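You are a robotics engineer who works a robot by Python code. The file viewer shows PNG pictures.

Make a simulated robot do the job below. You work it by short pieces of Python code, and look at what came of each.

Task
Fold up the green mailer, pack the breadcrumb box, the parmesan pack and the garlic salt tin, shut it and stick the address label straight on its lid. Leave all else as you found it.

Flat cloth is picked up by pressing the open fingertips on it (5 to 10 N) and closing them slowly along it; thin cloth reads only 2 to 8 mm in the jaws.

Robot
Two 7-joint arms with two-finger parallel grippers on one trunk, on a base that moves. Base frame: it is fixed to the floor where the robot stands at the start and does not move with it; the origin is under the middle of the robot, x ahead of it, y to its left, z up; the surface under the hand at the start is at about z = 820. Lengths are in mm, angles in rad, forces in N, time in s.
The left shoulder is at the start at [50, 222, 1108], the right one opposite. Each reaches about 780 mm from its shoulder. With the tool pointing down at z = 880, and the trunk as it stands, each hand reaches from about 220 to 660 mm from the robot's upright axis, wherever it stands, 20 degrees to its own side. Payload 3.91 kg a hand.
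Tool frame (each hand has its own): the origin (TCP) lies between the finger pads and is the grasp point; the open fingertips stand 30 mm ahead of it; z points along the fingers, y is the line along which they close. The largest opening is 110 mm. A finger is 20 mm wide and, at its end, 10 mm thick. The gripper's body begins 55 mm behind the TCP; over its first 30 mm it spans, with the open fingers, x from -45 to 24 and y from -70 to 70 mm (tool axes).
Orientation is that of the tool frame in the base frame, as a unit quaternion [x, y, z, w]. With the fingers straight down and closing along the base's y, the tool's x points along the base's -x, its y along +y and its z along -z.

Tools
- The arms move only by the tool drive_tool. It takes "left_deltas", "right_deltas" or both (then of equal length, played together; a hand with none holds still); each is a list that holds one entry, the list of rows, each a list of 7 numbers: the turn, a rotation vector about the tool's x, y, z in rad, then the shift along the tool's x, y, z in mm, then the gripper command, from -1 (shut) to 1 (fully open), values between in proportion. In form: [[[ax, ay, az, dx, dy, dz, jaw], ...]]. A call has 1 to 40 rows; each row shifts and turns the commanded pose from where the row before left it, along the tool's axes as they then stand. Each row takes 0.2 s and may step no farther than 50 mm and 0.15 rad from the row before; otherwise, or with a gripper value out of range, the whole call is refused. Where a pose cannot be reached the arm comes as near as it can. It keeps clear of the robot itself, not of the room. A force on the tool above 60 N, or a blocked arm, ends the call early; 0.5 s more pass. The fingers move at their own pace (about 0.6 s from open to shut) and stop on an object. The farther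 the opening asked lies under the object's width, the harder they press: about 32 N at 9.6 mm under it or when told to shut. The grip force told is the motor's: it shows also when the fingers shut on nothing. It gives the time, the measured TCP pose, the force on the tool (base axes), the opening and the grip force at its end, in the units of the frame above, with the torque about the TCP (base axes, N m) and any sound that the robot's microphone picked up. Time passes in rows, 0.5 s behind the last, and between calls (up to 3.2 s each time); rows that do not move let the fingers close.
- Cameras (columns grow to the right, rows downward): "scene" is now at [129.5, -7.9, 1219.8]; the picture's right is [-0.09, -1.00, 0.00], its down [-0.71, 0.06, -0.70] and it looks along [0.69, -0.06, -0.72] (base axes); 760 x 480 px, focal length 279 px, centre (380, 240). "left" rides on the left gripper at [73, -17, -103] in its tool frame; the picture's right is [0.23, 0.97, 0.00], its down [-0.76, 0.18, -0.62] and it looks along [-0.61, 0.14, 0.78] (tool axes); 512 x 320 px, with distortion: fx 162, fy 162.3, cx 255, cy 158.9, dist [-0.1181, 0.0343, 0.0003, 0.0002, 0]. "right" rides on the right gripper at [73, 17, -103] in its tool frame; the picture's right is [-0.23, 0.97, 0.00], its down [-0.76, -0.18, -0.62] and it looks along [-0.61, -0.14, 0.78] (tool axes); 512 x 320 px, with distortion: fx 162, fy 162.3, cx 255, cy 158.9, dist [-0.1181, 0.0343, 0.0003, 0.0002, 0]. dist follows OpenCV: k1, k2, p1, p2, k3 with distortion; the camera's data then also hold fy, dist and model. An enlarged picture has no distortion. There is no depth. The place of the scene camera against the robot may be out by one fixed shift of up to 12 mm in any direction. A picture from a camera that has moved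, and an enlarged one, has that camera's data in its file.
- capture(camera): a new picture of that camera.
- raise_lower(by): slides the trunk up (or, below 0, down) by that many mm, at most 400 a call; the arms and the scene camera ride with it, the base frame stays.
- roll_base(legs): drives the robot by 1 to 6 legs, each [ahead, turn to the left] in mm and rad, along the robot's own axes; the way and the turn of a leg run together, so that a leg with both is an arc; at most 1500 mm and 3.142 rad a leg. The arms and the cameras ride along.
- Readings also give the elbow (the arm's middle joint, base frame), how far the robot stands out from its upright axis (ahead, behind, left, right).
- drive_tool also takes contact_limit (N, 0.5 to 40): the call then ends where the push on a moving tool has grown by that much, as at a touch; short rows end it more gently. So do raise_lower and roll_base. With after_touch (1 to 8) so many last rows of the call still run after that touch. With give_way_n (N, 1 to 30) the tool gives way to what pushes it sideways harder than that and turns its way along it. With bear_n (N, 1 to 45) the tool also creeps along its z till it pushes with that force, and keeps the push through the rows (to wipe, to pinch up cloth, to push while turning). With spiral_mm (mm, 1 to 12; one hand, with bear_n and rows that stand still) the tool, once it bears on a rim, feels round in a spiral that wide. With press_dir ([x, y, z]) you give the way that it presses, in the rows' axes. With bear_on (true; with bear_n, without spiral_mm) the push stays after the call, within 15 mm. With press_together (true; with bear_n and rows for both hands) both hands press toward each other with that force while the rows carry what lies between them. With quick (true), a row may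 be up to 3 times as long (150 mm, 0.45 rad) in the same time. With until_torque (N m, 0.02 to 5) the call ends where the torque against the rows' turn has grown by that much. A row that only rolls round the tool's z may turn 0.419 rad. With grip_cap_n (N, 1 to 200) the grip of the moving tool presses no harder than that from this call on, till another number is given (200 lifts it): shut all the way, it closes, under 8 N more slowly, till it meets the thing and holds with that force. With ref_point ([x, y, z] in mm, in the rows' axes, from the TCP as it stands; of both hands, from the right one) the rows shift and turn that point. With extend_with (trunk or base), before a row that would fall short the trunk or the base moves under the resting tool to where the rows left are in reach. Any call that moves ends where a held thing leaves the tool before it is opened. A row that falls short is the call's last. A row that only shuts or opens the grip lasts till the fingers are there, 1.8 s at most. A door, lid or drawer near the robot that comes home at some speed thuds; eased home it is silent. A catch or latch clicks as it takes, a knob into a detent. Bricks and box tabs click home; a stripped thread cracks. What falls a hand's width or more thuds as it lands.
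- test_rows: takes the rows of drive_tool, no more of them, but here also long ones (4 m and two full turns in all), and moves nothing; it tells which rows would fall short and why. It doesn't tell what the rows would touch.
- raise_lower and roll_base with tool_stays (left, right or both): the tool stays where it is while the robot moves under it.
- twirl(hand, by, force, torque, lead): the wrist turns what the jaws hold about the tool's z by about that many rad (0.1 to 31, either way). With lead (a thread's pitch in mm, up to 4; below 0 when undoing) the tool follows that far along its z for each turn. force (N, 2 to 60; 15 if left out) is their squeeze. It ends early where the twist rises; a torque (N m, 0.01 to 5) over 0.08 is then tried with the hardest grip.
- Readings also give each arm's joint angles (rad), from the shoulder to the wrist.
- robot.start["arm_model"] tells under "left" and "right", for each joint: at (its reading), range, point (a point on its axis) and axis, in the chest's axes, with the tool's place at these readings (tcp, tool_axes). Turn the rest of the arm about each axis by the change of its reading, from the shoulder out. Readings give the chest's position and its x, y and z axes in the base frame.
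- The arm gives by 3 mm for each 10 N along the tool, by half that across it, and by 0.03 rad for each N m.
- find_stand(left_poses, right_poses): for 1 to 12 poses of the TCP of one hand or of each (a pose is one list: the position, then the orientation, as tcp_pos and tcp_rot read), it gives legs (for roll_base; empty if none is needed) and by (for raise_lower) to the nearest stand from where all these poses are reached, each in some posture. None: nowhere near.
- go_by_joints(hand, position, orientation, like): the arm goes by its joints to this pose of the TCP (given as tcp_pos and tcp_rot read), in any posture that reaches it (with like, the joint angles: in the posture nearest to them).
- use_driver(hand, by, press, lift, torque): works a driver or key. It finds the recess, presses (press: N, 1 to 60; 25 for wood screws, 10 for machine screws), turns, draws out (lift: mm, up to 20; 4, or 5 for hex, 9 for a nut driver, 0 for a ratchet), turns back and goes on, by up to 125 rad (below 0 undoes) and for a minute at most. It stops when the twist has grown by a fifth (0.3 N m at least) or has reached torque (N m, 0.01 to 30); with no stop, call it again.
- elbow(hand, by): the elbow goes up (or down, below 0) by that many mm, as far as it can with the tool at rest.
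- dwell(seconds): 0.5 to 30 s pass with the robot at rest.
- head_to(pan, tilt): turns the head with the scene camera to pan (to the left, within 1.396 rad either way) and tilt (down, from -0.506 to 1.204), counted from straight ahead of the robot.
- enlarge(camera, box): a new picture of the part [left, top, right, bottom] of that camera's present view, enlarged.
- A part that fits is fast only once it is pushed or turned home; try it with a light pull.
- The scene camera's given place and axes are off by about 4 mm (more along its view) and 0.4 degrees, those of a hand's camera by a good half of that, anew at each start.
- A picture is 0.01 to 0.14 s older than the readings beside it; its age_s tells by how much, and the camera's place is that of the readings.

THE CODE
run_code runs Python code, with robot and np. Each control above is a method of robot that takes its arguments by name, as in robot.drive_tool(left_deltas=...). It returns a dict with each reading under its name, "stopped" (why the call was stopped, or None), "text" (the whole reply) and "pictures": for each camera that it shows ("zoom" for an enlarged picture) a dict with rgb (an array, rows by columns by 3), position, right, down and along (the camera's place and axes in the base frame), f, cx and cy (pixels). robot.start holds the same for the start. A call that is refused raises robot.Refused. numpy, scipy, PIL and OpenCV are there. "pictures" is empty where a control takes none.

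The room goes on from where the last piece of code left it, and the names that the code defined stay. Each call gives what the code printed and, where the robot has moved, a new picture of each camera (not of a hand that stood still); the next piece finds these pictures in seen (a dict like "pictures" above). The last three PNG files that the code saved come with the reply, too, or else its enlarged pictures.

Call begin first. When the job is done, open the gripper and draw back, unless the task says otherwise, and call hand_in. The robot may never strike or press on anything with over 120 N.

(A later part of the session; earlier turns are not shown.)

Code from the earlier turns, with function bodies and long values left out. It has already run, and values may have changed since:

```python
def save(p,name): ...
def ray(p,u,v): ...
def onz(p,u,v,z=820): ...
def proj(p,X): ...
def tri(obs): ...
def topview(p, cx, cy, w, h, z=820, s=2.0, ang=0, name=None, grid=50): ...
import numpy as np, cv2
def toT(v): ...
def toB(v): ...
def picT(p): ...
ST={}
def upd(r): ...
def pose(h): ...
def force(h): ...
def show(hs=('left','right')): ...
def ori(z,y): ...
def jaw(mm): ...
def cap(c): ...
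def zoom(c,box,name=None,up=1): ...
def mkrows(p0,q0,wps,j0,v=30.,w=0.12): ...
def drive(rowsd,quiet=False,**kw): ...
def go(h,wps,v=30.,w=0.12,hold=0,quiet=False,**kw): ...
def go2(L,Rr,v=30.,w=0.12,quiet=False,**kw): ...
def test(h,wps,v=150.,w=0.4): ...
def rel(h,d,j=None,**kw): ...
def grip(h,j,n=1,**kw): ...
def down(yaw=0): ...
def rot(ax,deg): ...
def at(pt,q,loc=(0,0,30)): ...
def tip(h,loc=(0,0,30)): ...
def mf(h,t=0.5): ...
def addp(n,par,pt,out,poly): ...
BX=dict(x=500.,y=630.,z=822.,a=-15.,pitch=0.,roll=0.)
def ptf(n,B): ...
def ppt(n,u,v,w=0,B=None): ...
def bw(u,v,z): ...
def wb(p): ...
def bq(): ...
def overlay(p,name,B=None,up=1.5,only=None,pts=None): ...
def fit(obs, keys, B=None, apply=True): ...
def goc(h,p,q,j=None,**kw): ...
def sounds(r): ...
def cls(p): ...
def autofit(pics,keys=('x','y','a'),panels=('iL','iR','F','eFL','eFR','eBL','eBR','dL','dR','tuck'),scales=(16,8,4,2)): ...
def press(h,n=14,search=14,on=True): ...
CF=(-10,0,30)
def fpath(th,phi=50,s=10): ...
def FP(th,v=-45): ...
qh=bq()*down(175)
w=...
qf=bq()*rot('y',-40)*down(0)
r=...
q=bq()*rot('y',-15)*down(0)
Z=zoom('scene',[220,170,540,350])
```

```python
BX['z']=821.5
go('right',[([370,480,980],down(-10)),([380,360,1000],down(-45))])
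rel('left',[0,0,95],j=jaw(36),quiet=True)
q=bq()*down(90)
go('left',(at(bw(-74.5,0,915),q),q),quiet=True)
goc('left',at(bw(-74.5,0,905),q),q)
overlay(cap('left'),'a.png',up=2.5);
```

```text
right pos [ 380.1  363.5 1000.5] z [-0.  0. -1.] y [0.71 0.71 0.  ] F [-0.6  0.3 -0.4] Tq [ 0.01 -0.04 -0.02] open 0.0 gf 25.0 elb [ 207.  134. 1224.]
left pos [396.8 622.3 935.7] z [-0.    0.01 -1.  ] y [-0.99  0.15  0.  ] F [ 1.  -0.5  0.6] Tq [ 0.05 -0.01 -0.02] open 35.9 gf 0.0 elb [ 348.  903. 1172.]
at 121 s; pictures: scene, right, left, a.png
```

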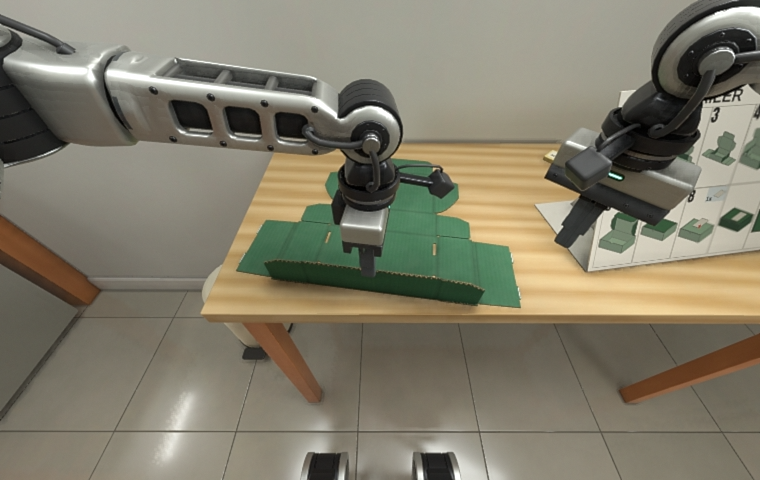

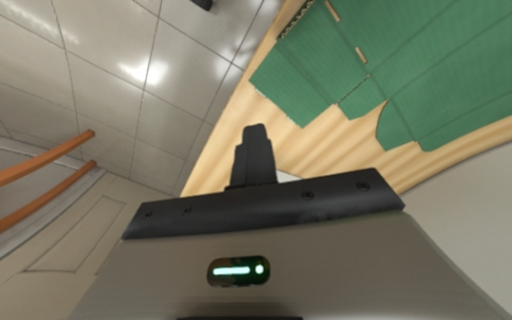

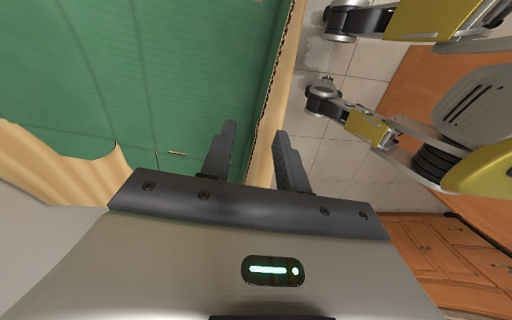

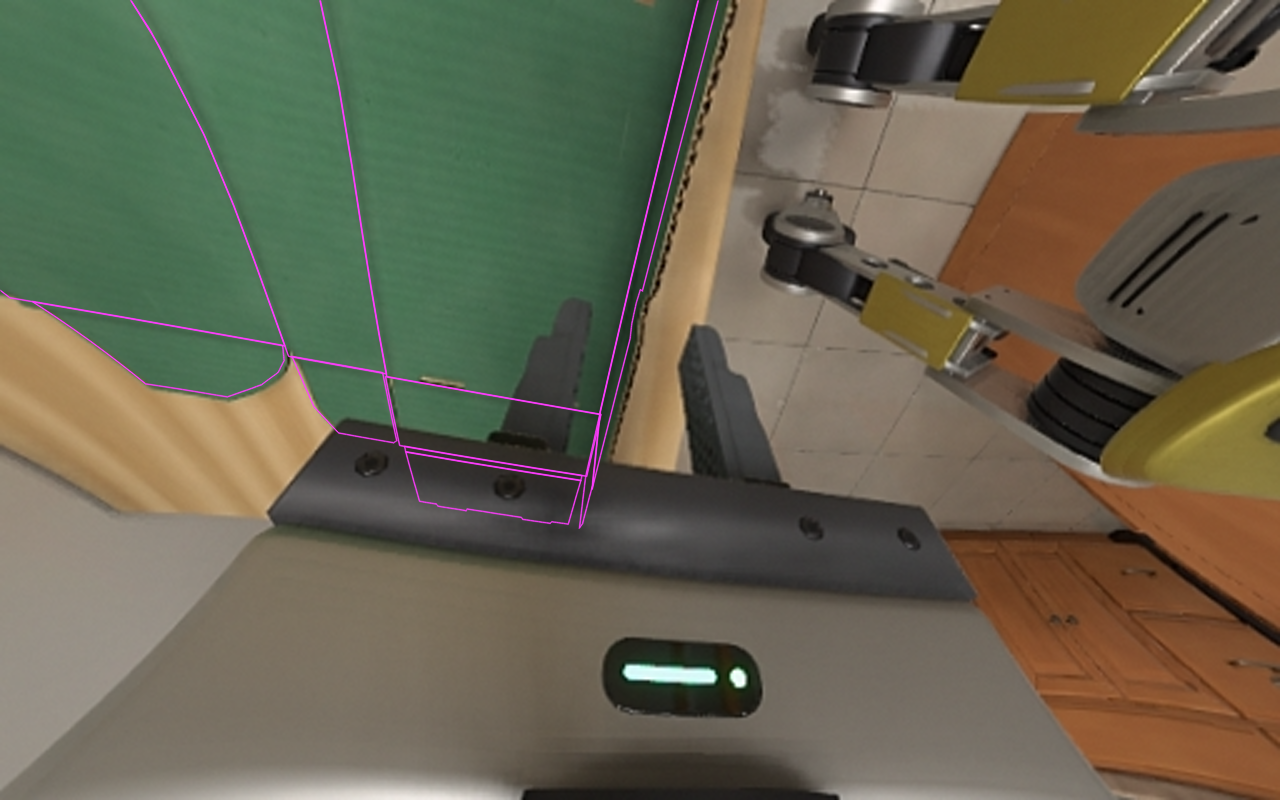

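```python
BX['F']=86
q=bq()*down(90)
go('left',(at(bw(-75.5,0,850),q),q),v=12,quiet=True)
grip('left',-1.0,grip_cap_n=14)
def carry_wps(h,B1,n=8,dz=0,via=None):
    p,q=pose(h); loc=wb(p); B0=dict(BX); w=[]
    for i in range(1,n+1):
        s=i/n; B={k:B0[k]+(B1[k]-B0[k])*s for k in('x','y','a')}
        a=np.radians(B['a']); P=[B['x']+loc[0]*np.cos(a)-loc[1]*np.sin(a),B['y']+loc[0]*np.sin(a)+loc[1]*np.cos(a),p[2]+dz]
        w.append((P,rot('z',B['a']-B0['a'])*q))
    return w
B1=dict(x=500,y=615,a=100)
w=carry_wps('left',B1,n=12,dz=1.5)
r=test('left',w,v=30,w=0.2)
if 'every row' in r['text']:
    r=go('left',w,v=10,w=0.06); BX.update(B1)
Z=zoom('scene',[140,150,560,410]); overlay(Z,'a.png');
```

```text
left pos [395.2 622.8 880. ] z [ 0. -0. -1.] y [-0.99  0.15 -0.01] F [0.1 0.2 0.3] Tq [-0.02 -0.04  0.01] open 2.6 gf 9.6 elb [ 346.  899. 1144.]
left 12 rows: every row is in reach
left pos [512.5 538.3 882.2] z [-0.    0.01 -1.  ] y [ 0.17 -0.99 -0.01] F [-0.7  0.1 -0.1] Tq [ 0.01 -0.02  0.  ] open 3.0 gf 12.9 elb [ 353.  772. 1119.]
at 132 s; pictures: scene, left, a.png
```

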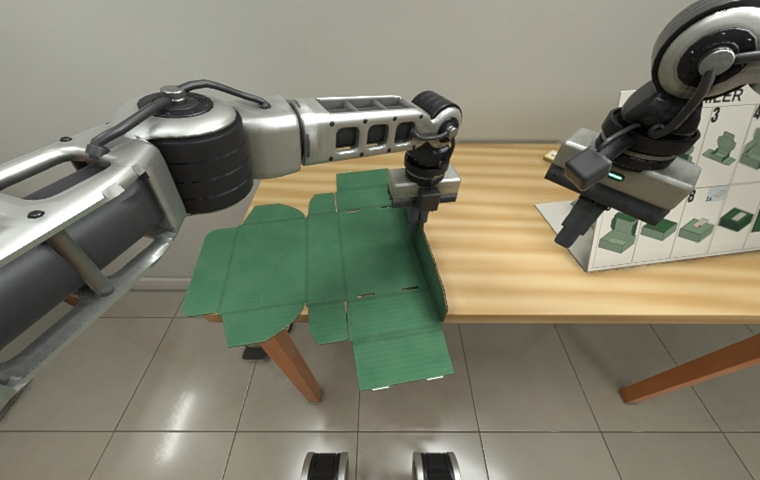

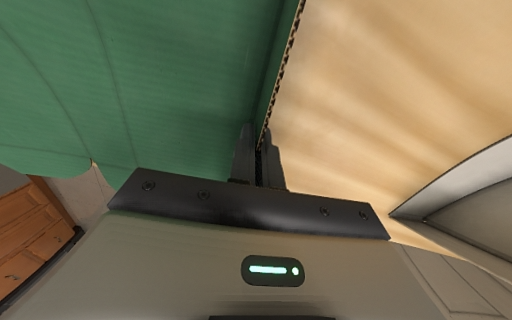

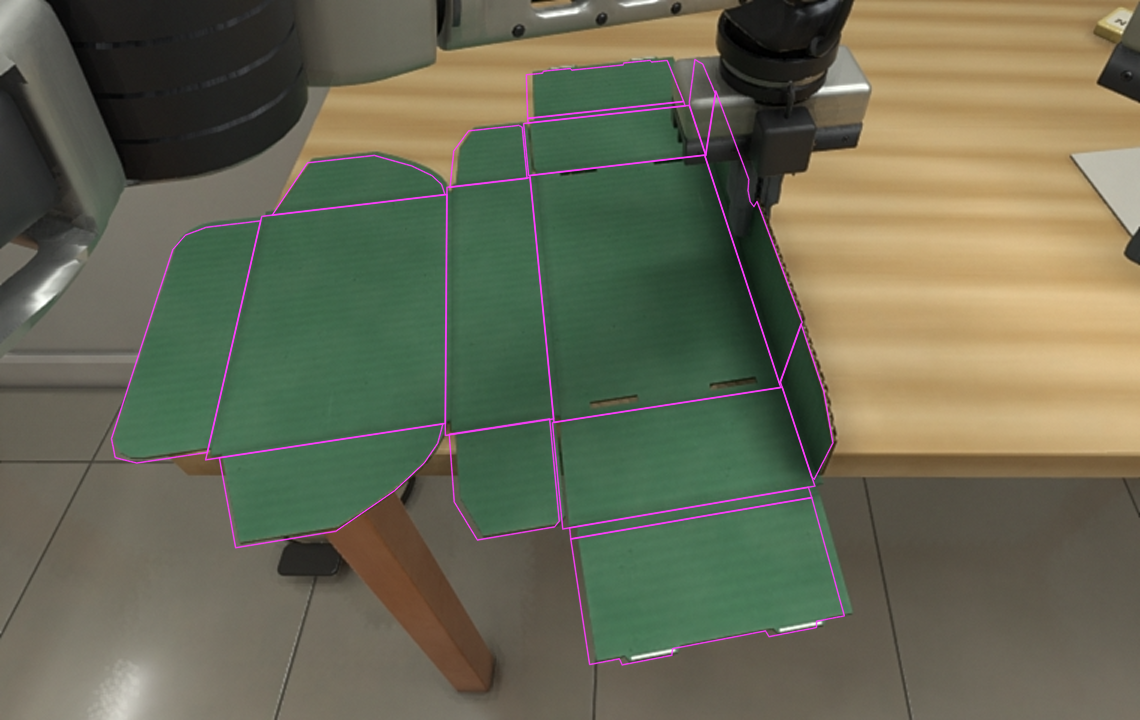

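```python
rel('left',[0,0,-1.5],quiet=True)
grip('left',jaw(30),n=2,quiet=True)
rel('left',[0,0,58],v=20,quiet=True)
La=cap('left')
rel('left',[0,0,50],v=25,quiet=True)
Z=zoom('scene',[140,150,560,410]); autofit([Z,La],panels=('iR','eBR','dR','tuck','oR'),scales=(6,3,2)); overlay(Z,'a.png'); overlay(La,'b.png',up=2.5)
print(ST['left_joint angles'],ST['right_joint angles'])
qh=bq()*rot('y',-28)*down(0)
wr=[([400,380,1000],down(-120)),([430,420,1000],down(-200)),([470,480,980],down(-260)),(at(bw(-10,0,915),qh),qh)]
test('right',wr)
```

```text
{'x': 503.8, 'y': 611.4, 'a': 99.8} score 43
[1.667, -0.113, -1.627, 0.934, -1.457, 1.587, 1.213] [2.082, 1.049, -2.014, 2.108, -1.351, 1.454, -1.363]
right 13 rows: right hand would fall short: row 12, 13 (row 12: the arm would meet the other arm; short by 60.0 mm and 0.244 rad; the last pose is in reach with the trunk moved by -350.0 mm; with extend_with the robot looks for a place from which the rows are in reach)
at 135 s; pictures: scene, left, a.png, b.png
```

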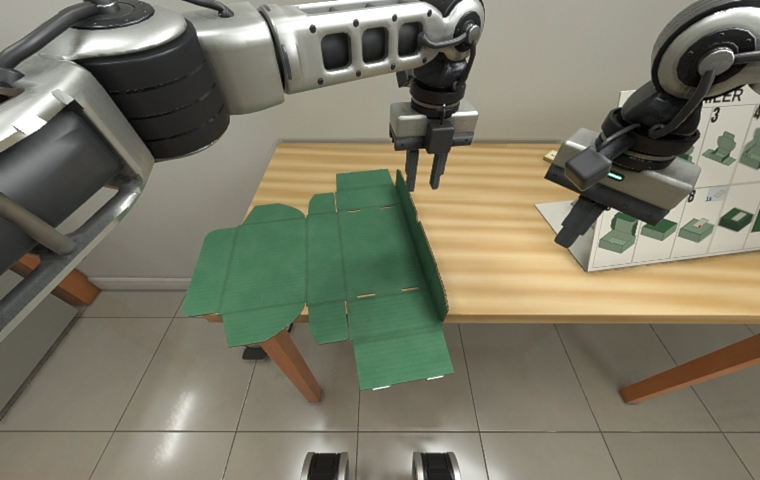

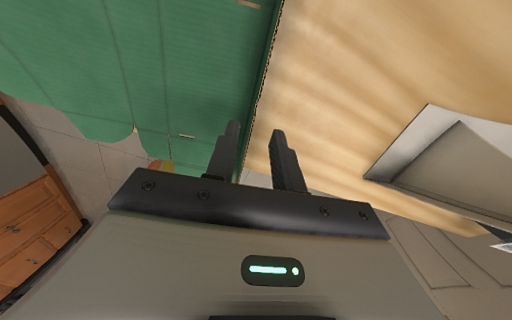

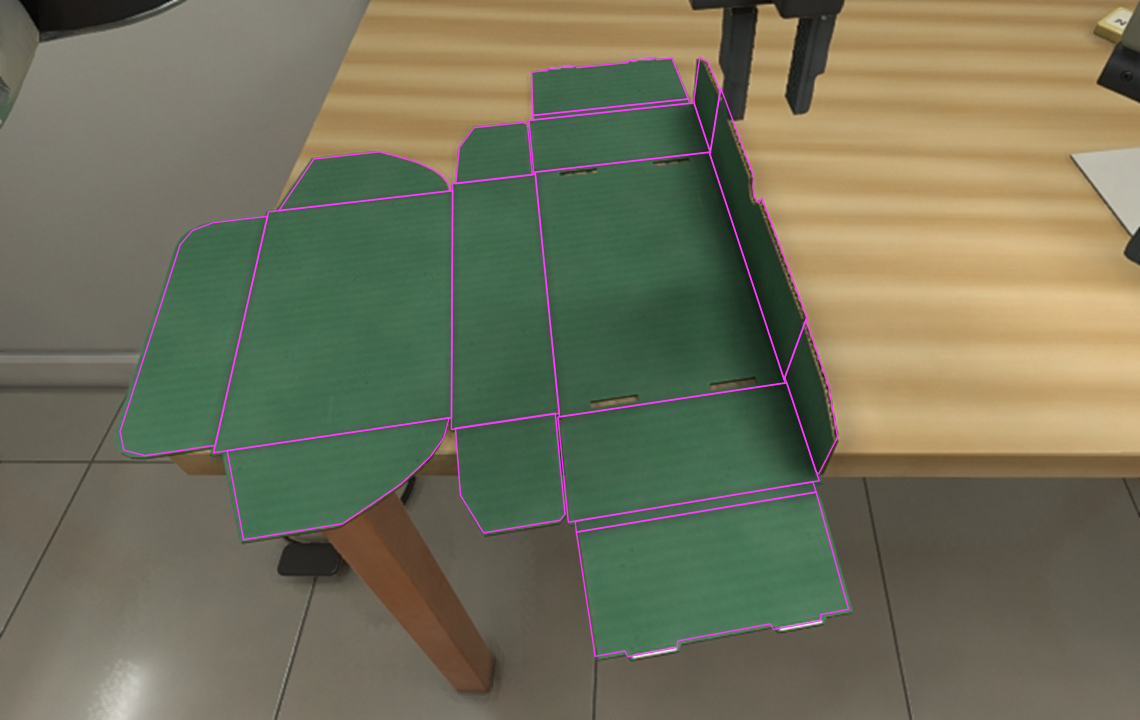

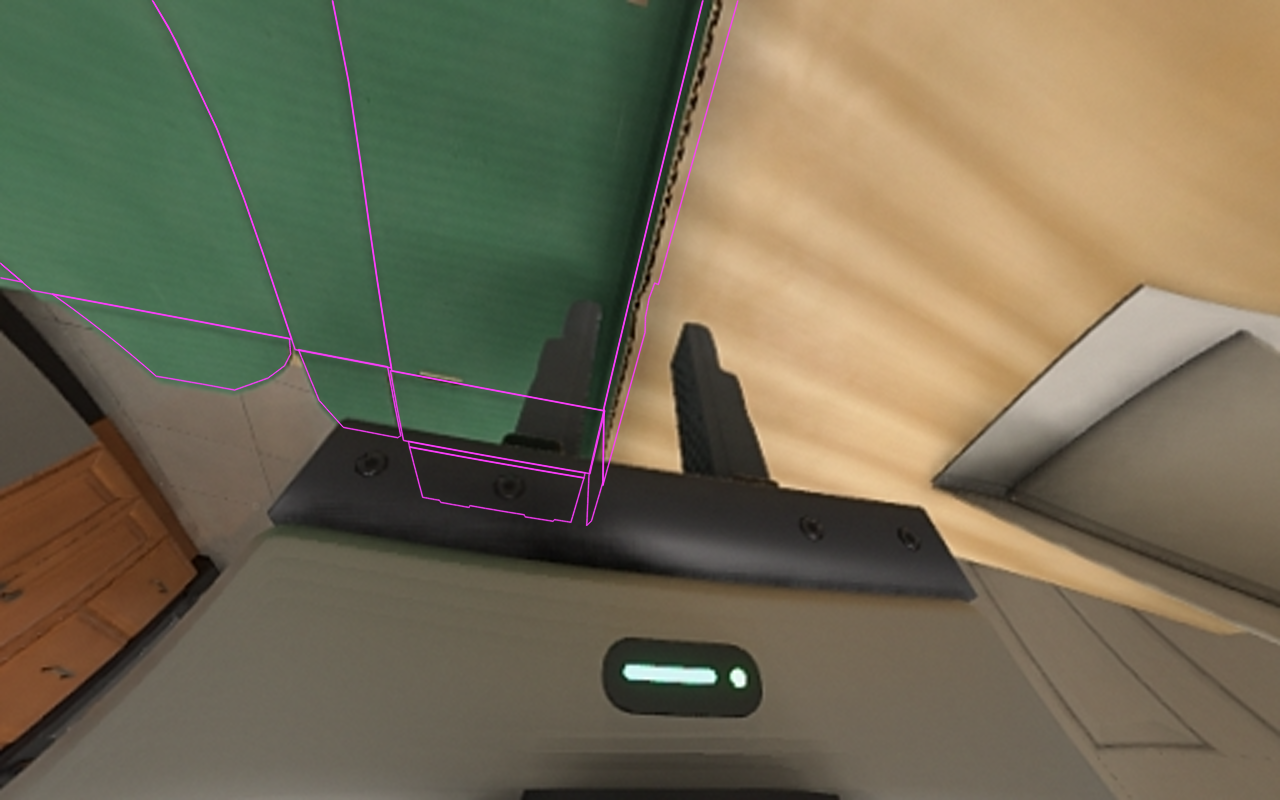

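```python
BX.update(x=501.5,y=613.5,a=99.9,F=88)
def chain(th,d):
    e=th if th<21 else 0.143*th+18
    lam=e*(d/(68+d))*1.08 if d>0 else 0
    t=np.radians(th); l=np.radians(th+lam)
    if d<=0: return np.array([(68+d)*np.cos(t)+1.5*np.sin(t),(68+d)*np.sin(t)-1.5*np.cos(t)])
    return np.array([68*np.cos(t)+d*np.cos(l),68*np.sin(t)+d*np.sin(l)])
def qB(phi,top): return bq()*rot('y',90-phi)*down(0 if top else 180)
def BP(c,phi,top,v=0): 
    q=qB(phi,top); return (at(bw(74.5+c[0],v,821.5+c[1]),q,(10 if top else -10,0,30)),q)
for top in(False,True):
    if top: seq=[((300,90),40),((296,-15),40),((258,-15),40),(chain(10,185),30),(chain(20,185),20),(chain(35,150),12),(chain(50,100),12),(chain(65,50),12),(chain(80,10),15),(chain(100,-8),25),(chain(128,-8),35)]
    else: seq=[((300,90),45),((296,-15),45),((258,-15),45),(chain(10,185),35),(chain(20,185),25),(chain(35,150),25),(chain(50,100),25),(chain(65,50),25),(chain(80,10),30),(chain(100,-8),35),(chain(128,-8),40)]
    w=[([440,800,1000],down(235 if not top else 145),-1.0)]+[BP(c,ph,top) for c,ph in seq]
    test('left',w)
```

```text
left 15 rows: every row is in reach
left 15 rows: every row is in reach
at 135 s; pictures: scene
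```

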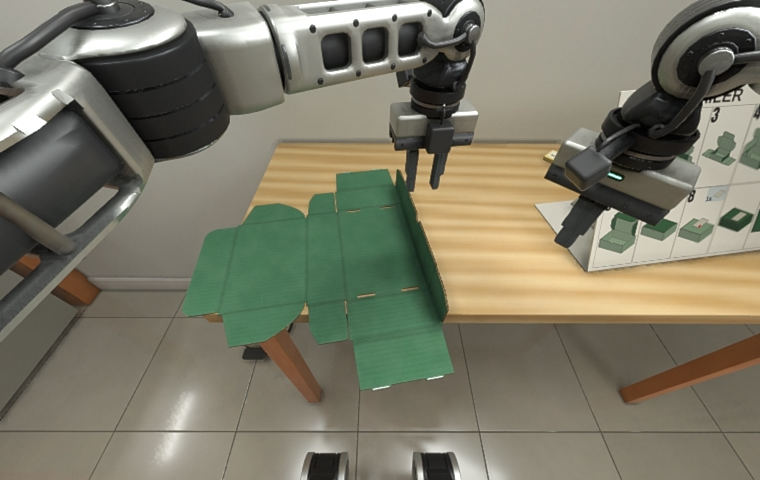

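```python
go('left',[([440,800,1000],down(145),-1.0),BP((305,90),40,True),BP((300,20),40,True)],quiet=True)
qh=bq()*rot('y',-28)*down(0)
wr=[([400,380,1000],down(-120),0.8),([430,420,1000],down(-200)),([470,480,980],down(-260)),(at(bw(-8,0,915),qh),qh)]
r=test('right',wr)
if 'every row' in r['text']:
    go('right',wr,quiet=True)
    goc('right',at(bw(-8,0,915),qh),qh)
show('left')
overlay(cap('right'),'a.png',up=2.5); overlay(cap('left'),'b.png',up=2.5);
```

```text
right 13 rows: every row is in reach
right pos [505.1 591.3 939.8] z [-0.08  0.46 -0.88] y [-0.98 -0.18 -0.01] F [-0.   0.1  0.3] Tq [ 0.02 -0.    0.  ] open 98.7 gf 0.0 elb [ 344.  292. 1188.]
left pos [ 432.2 1012.9  851.3] z [ 0.14 -0.75 -0.64] y [-0.98 -0.18 -0.  ] F [-0.2 -0.8 -0.1] Tq [0.04 0.01 0.04] open 0.0 gf 13.3 elb [ 152. 1109. 1105.]
at 151 s; pictures: scene, right, left, a.png, b.png
```

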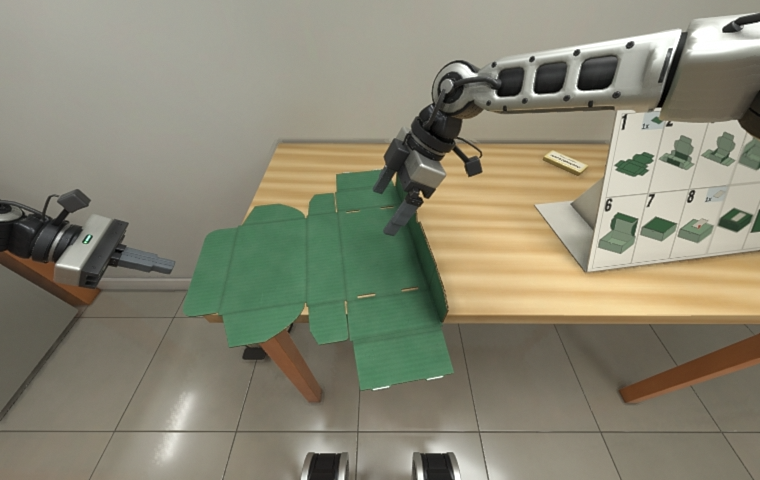

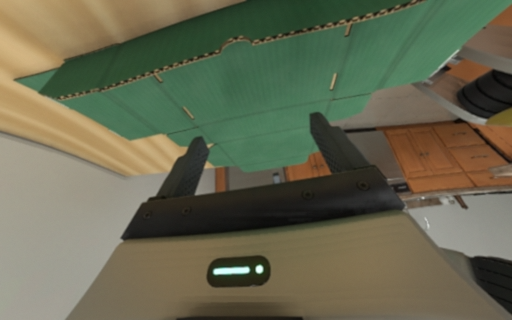

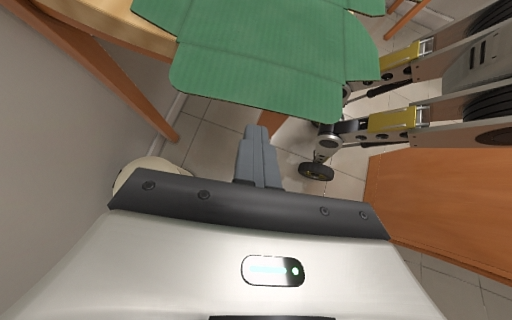

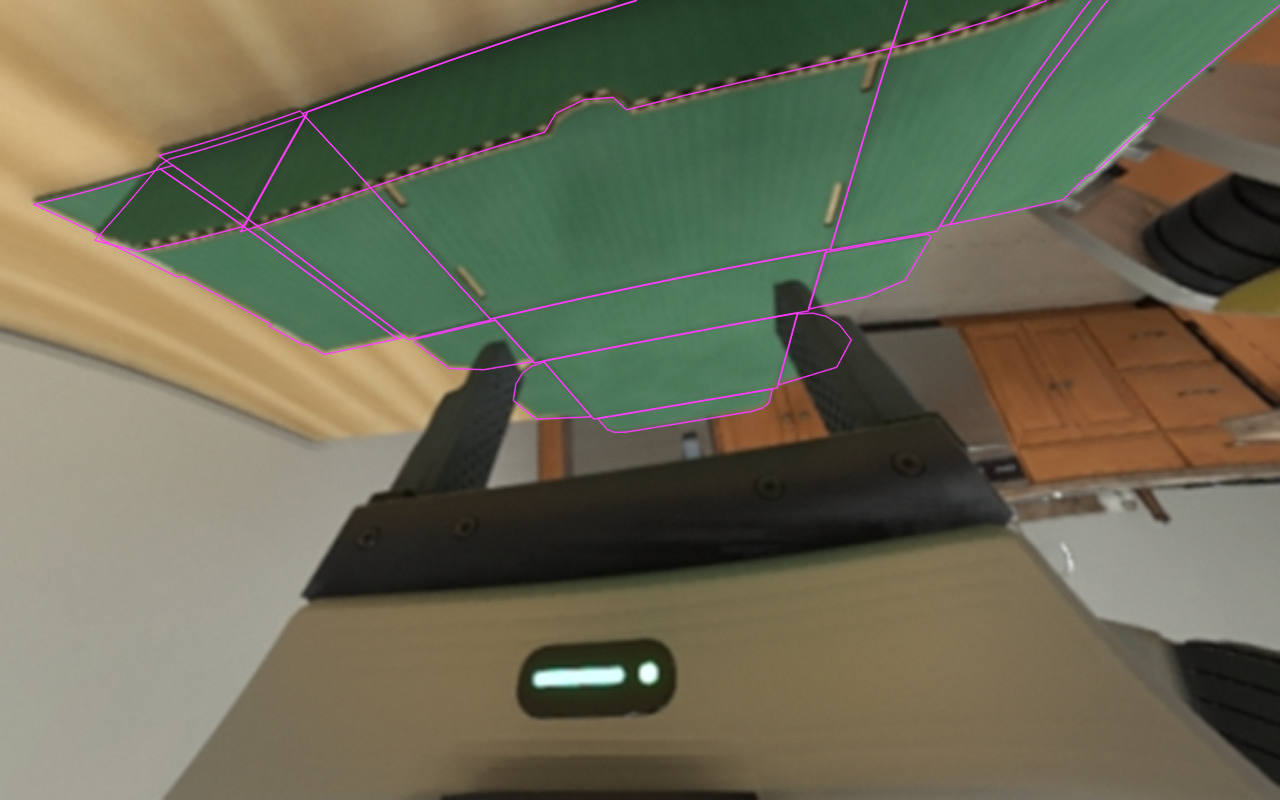

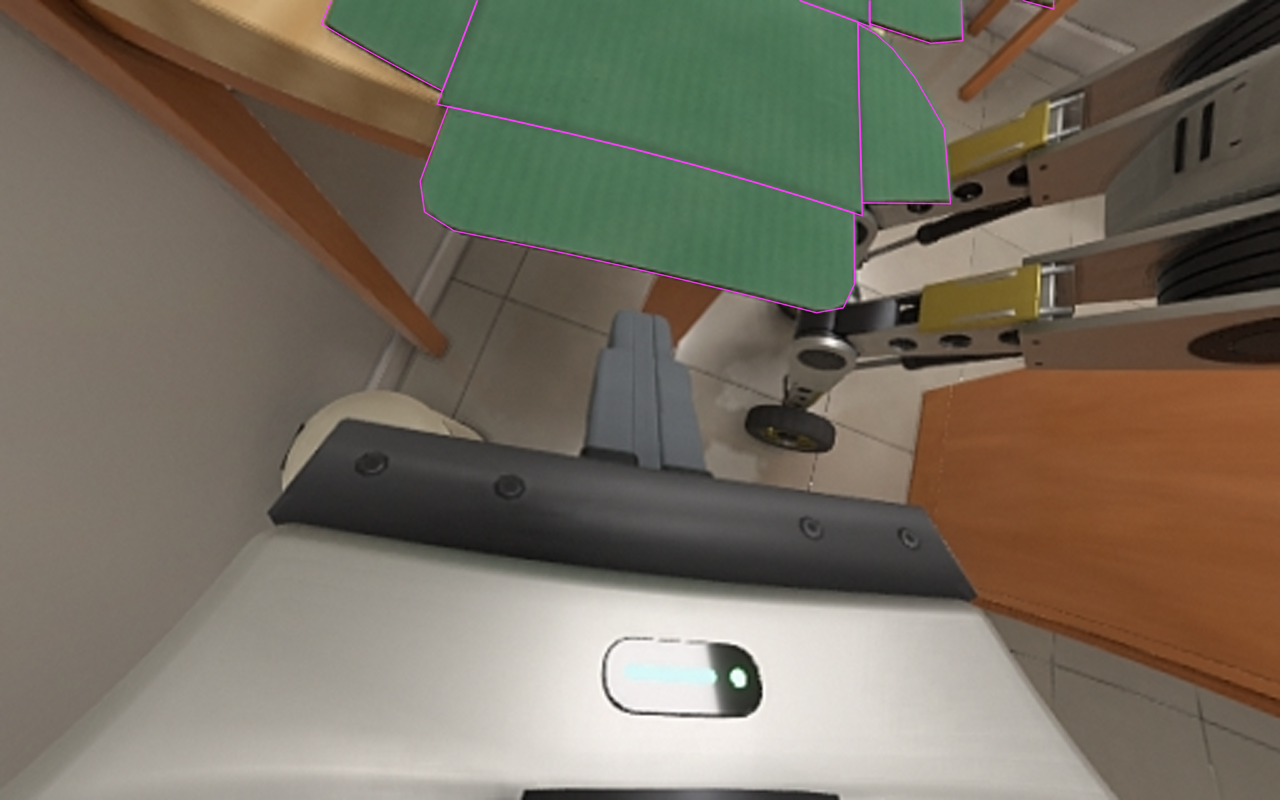

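```python
go('right',(at(bw(-8,0,836),qh),qh),v=12,quiet=True)
press('right',18)
goc('left',*BP((296,-22),40,True))
go('left',BP((256,-22),40,True),v=10,quiet=True)
print(mf('left',1.0))
for seq in([(chain(3,188),38),(chain(10,185),30)],[(chain(15,185),25),(chain(20,185),20)],[(chain(28,170),15),(chain(35,150),12)],[(chain(43,125),12),(chain(50,100),12)]):
    r=go('left',[BP(c,ph,True) for c,ph in seq],v=10,quiet=True); print(mf('left',1.0).round(1),force('right').round(1))
    if r['stopped']: show(); break
BX.update(B=50,lid=16)
Z=zoom('scene',[100,100,520,400]); overlay(Z,'a.png');
```

```text
touch at tip [503.9 605.3 828.2]
right pos [506.6 591.2 854.3] z [-0.08  0.47 -0.88] y [-0.99 -0.17 -0.  ] F [-3.7 -2.1 19.4] Tq [0.05 0.14 0.03] open 98.6 gf 0.1 elb [ 348.  305. 1136.]
left pos [ 432.3 1005.1  811. ] z [ 0.12 -0.76 -0.64] y [-0.99 -0.16  0.  ] F [-0.2  1.  -0.1] Tq [-0.   -0.02  0.04] open 0.0 gf 13.1 elb [ 169. 1097. 1085.]
[ 0.00991281 -0.82456154  0.4       ]
[ 0.5  0.2 -1.3] [-3.3 -1.5 17.7]
[ 0.7  0.9 -0.9] [-3.2 -2.2 18.1]
[-0.6  0.  -1.3] [-3.8 -2.  18.3]
[ 0.1  1.6 -0.8] [-3.5 -1.9 18.6]
at 173 s; pictures: scene, right, left, a.png
```

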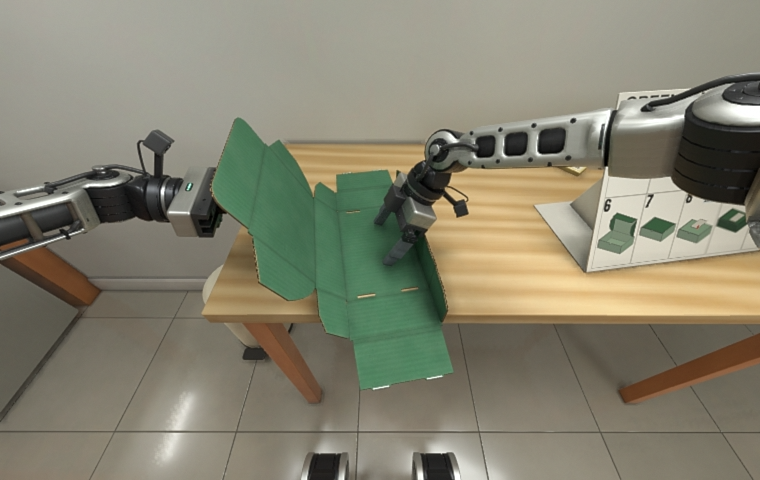

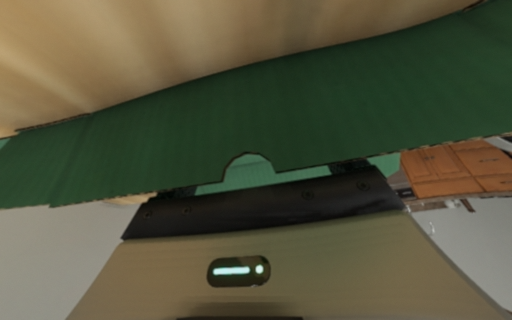

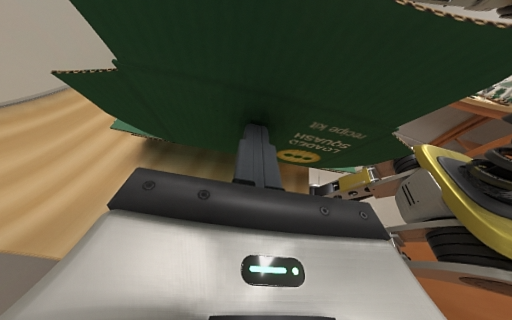

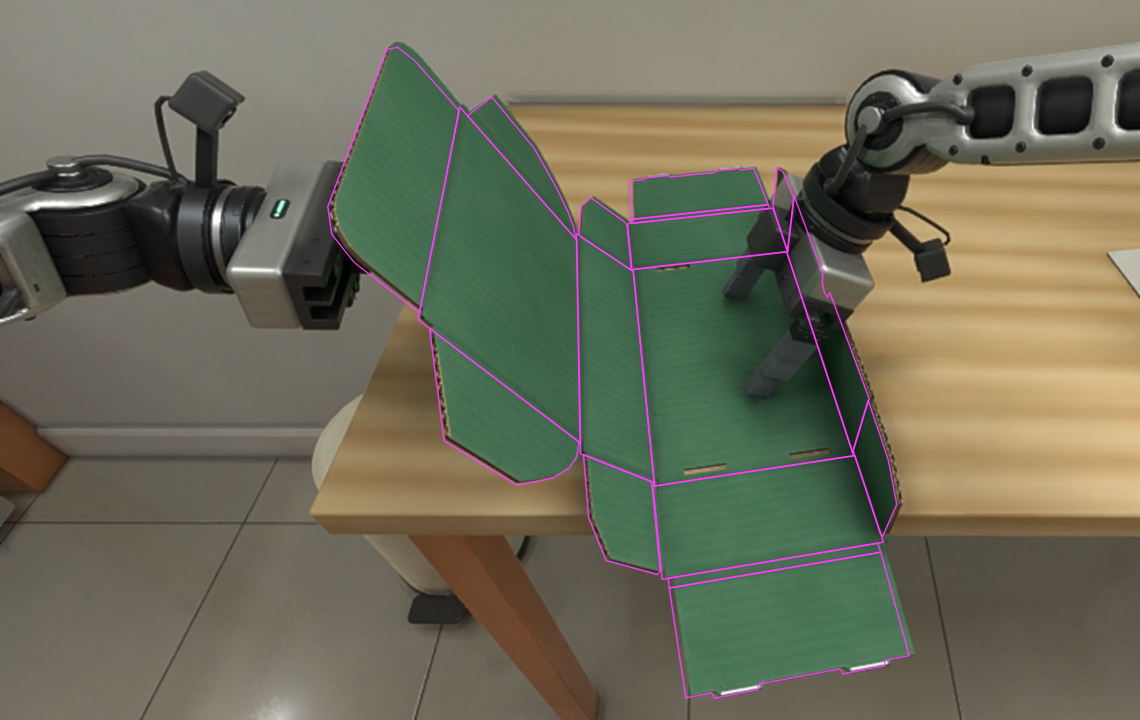

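```python
for seq in([(chain(58,75),12),(chain(65,50),12)],[(chain(73,28),13),(chain(80,8),15)],[(chain(88,-8),20),(chain(100,-9),25)],[(chain(108,-9),28),(chain(115,-9),30)]):
    r=go('left',[BP(c,ph,True) for c,ph in seq],v=8,quiet=True); print(mf('left',1.0).round(1),force('right').round(1))
    if r['stopped']: show(); break
BX.update(B=115,lid=0)
Z=zoom('scene',[200,60,560,400]); overlay(Z,'a.png',up=2);
```

```text
[0.6 2.  0.8] [-2.4 -1.  18.2]
[-0.1  2.   1.4] [-2.5 -1.7 17.8]
[0.1 3.7 1.1] [-2.9 -2.9 17.5]
[0.6 1.8 2.6] [-3.5 -0.9 18. ]
at 182 s; pictures: scene, left, a.png
```

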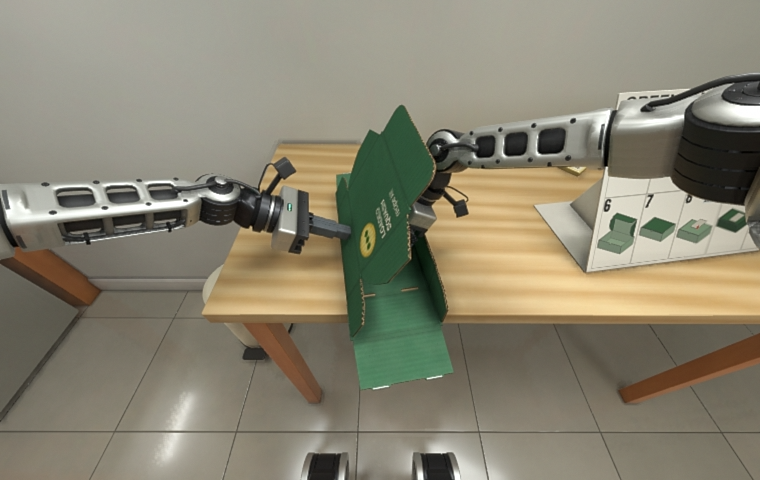

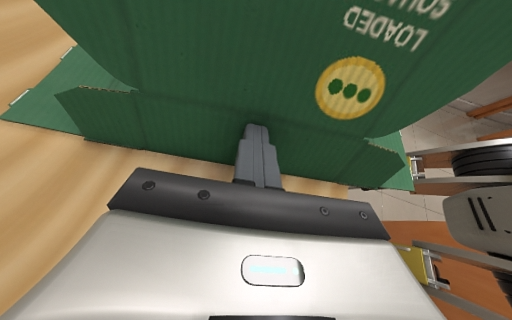

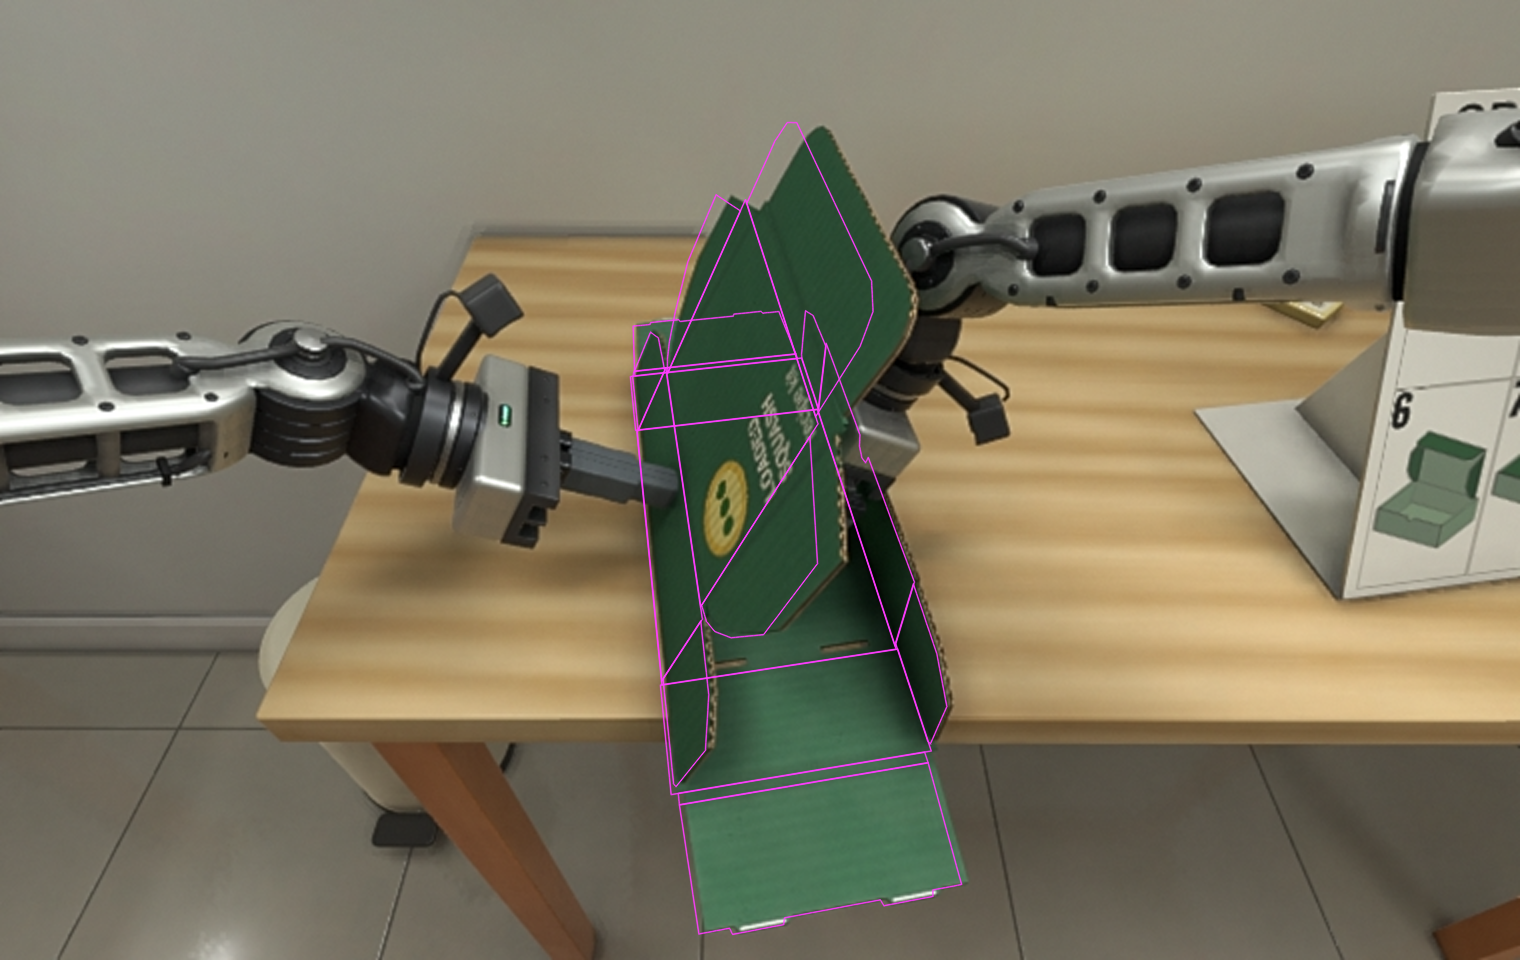

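```python
r=go('left',[BP(c,ph,True) for c,ph in [(chain(122,-9),33),(chain(129,-9),35)]],v=5,quiet=True); print(mf('left',1.0).round(1),force('right').round(1))
BX.update(B=129,lid=0)
Z=zoom('scene',[200,60,560,400]); overlay(Z,'a.png',up=1.5)
r=go('left',[BP(c,ph,True) for c,ph in [(chain(115,-9),33),(chain(100,-9),33),(chain(85,-9),33),((50,70),33)]],v=6,quiet=True)
BX.update(B=90,lid=0)
Z=zoom('scene',[200,60,560,400]); overlay(Z,'b.png',up=1.5); overlay(cap('left'),'c.png',up=2.5);
```

```text
[-1.1  5.6  5.9] [-2.9 -2.2 18.3]
at 189 s; pictures: scene, left, a.png, b.png, c.png
```

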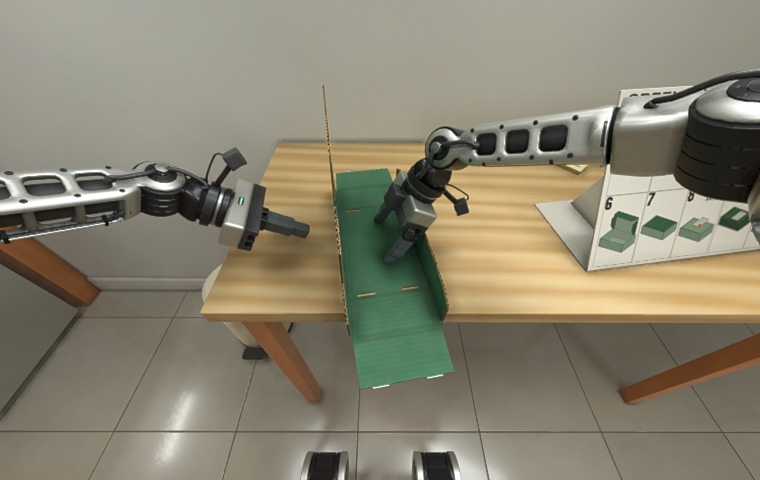

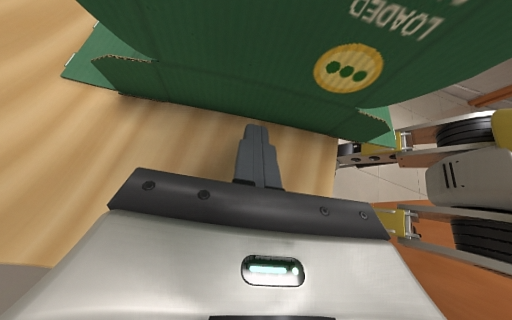

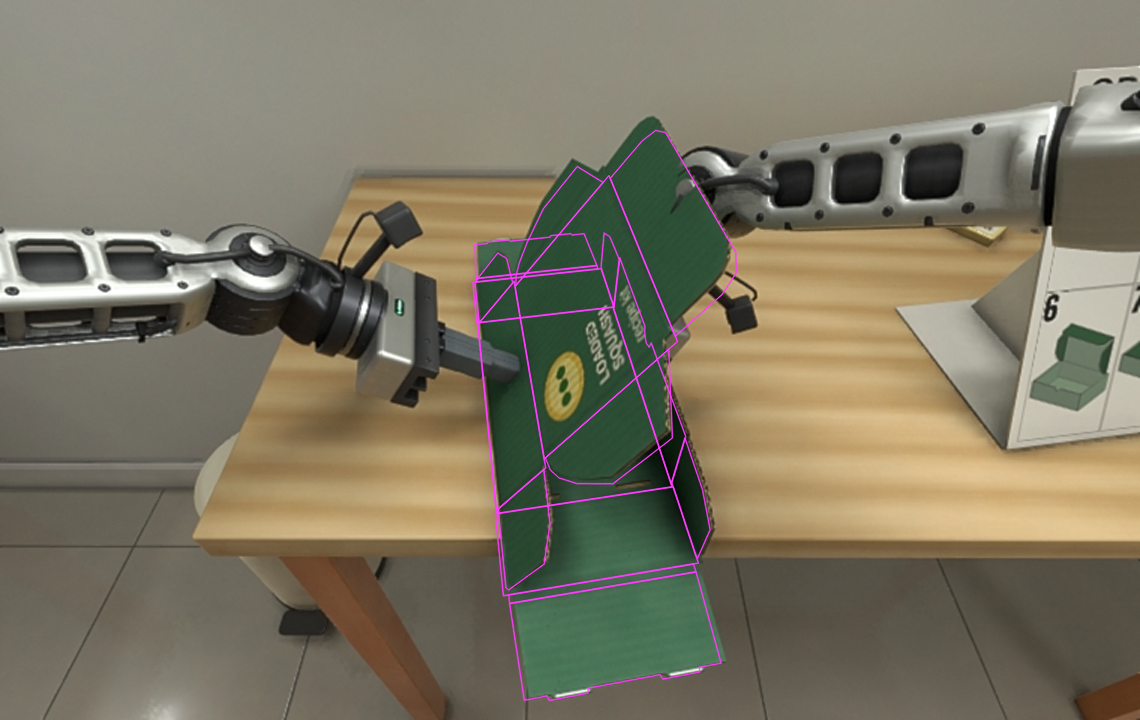

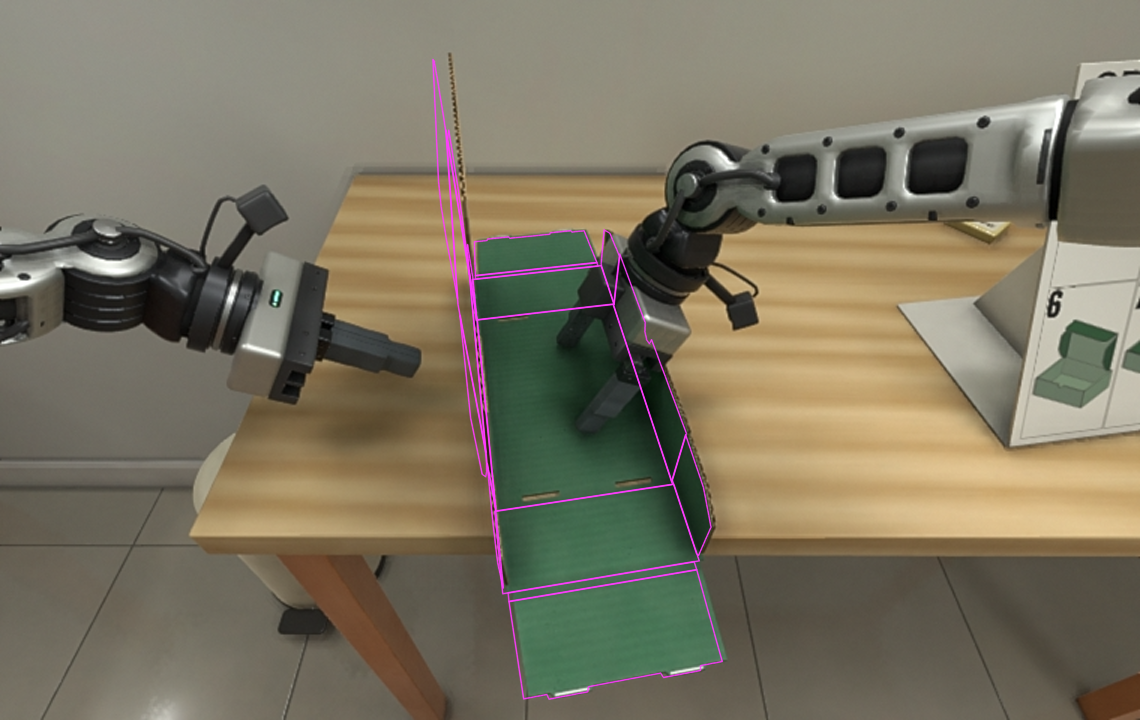

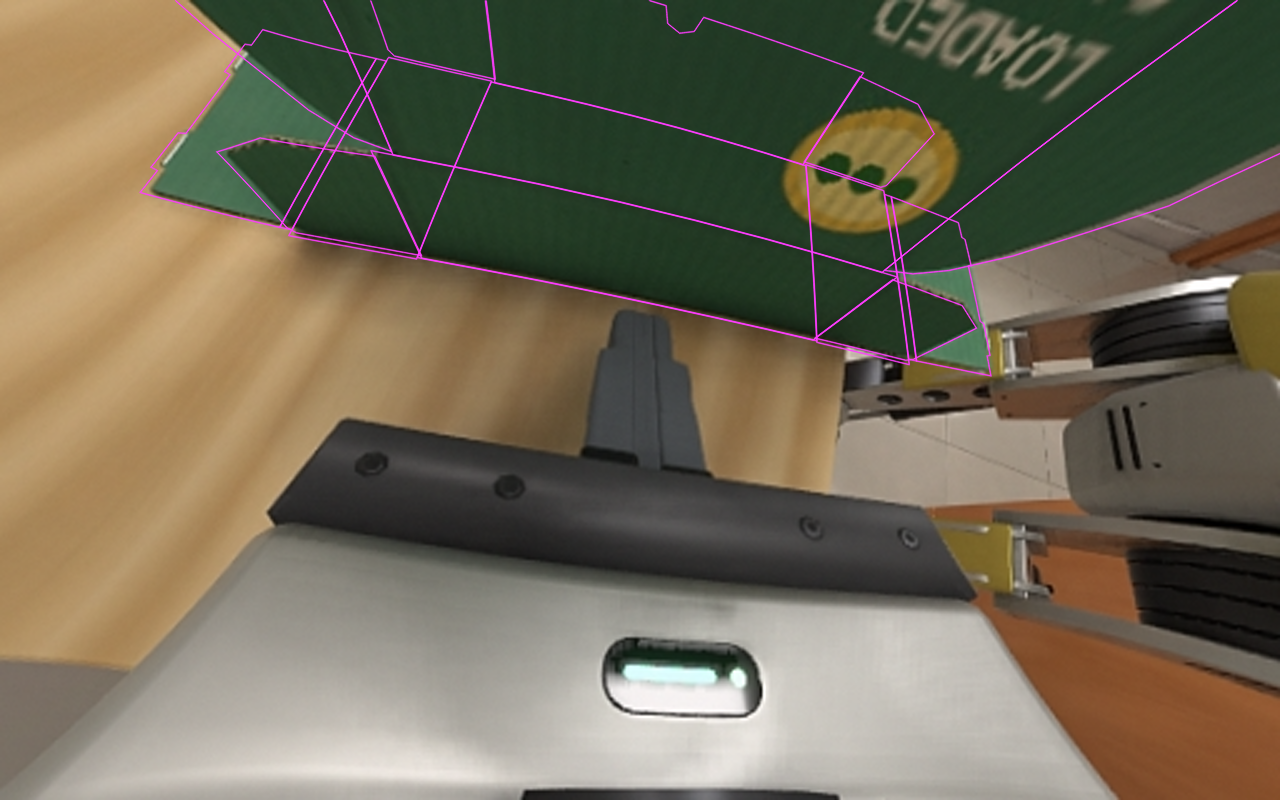

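```python
BX.update(B=91,lid=1)
p,q=pose('left')
go('left',[(p+[0,80,50],q),([420,950,980],down(60)),([400,980,980],down(10))],quiet=True)
rel('right',[0,-8,90],j=jaw(34),v=20,quiet=True)
q=bq()*down(90)
go('right',[(at(bw(-60,0,925),bq()*down(40)),bq()*down(40)),(at(bw(-75.5,0,915),q),q)],quiet=True)
goc('right',at(bw(-75.5,0,903),q),q)
overlay(cap('right'),'a.png',up=2.5)
B1=dict(x=455,y=690,a=0)
test('right',carry_wps('right',B1,n=12,dz=-50))
print(ST['right_joint angles'])
```

```text
right pos [514.5 539.9 933.5] z [ 0.  0. -1.] y [ 0.18 -0.98 -0.  ] F [0.1 0.2 0.2] Tq [0.03 0.01 0.  ] open 33.6 gf 0.0 elb [ 348.  318. 1206.]
right 12 rows: every row is in reach
[1.808, 0.283, -2.011, 1.367, -1.262, 1.264, 0.813]
at 200 s; pictures: scene, right, left, a.png
```

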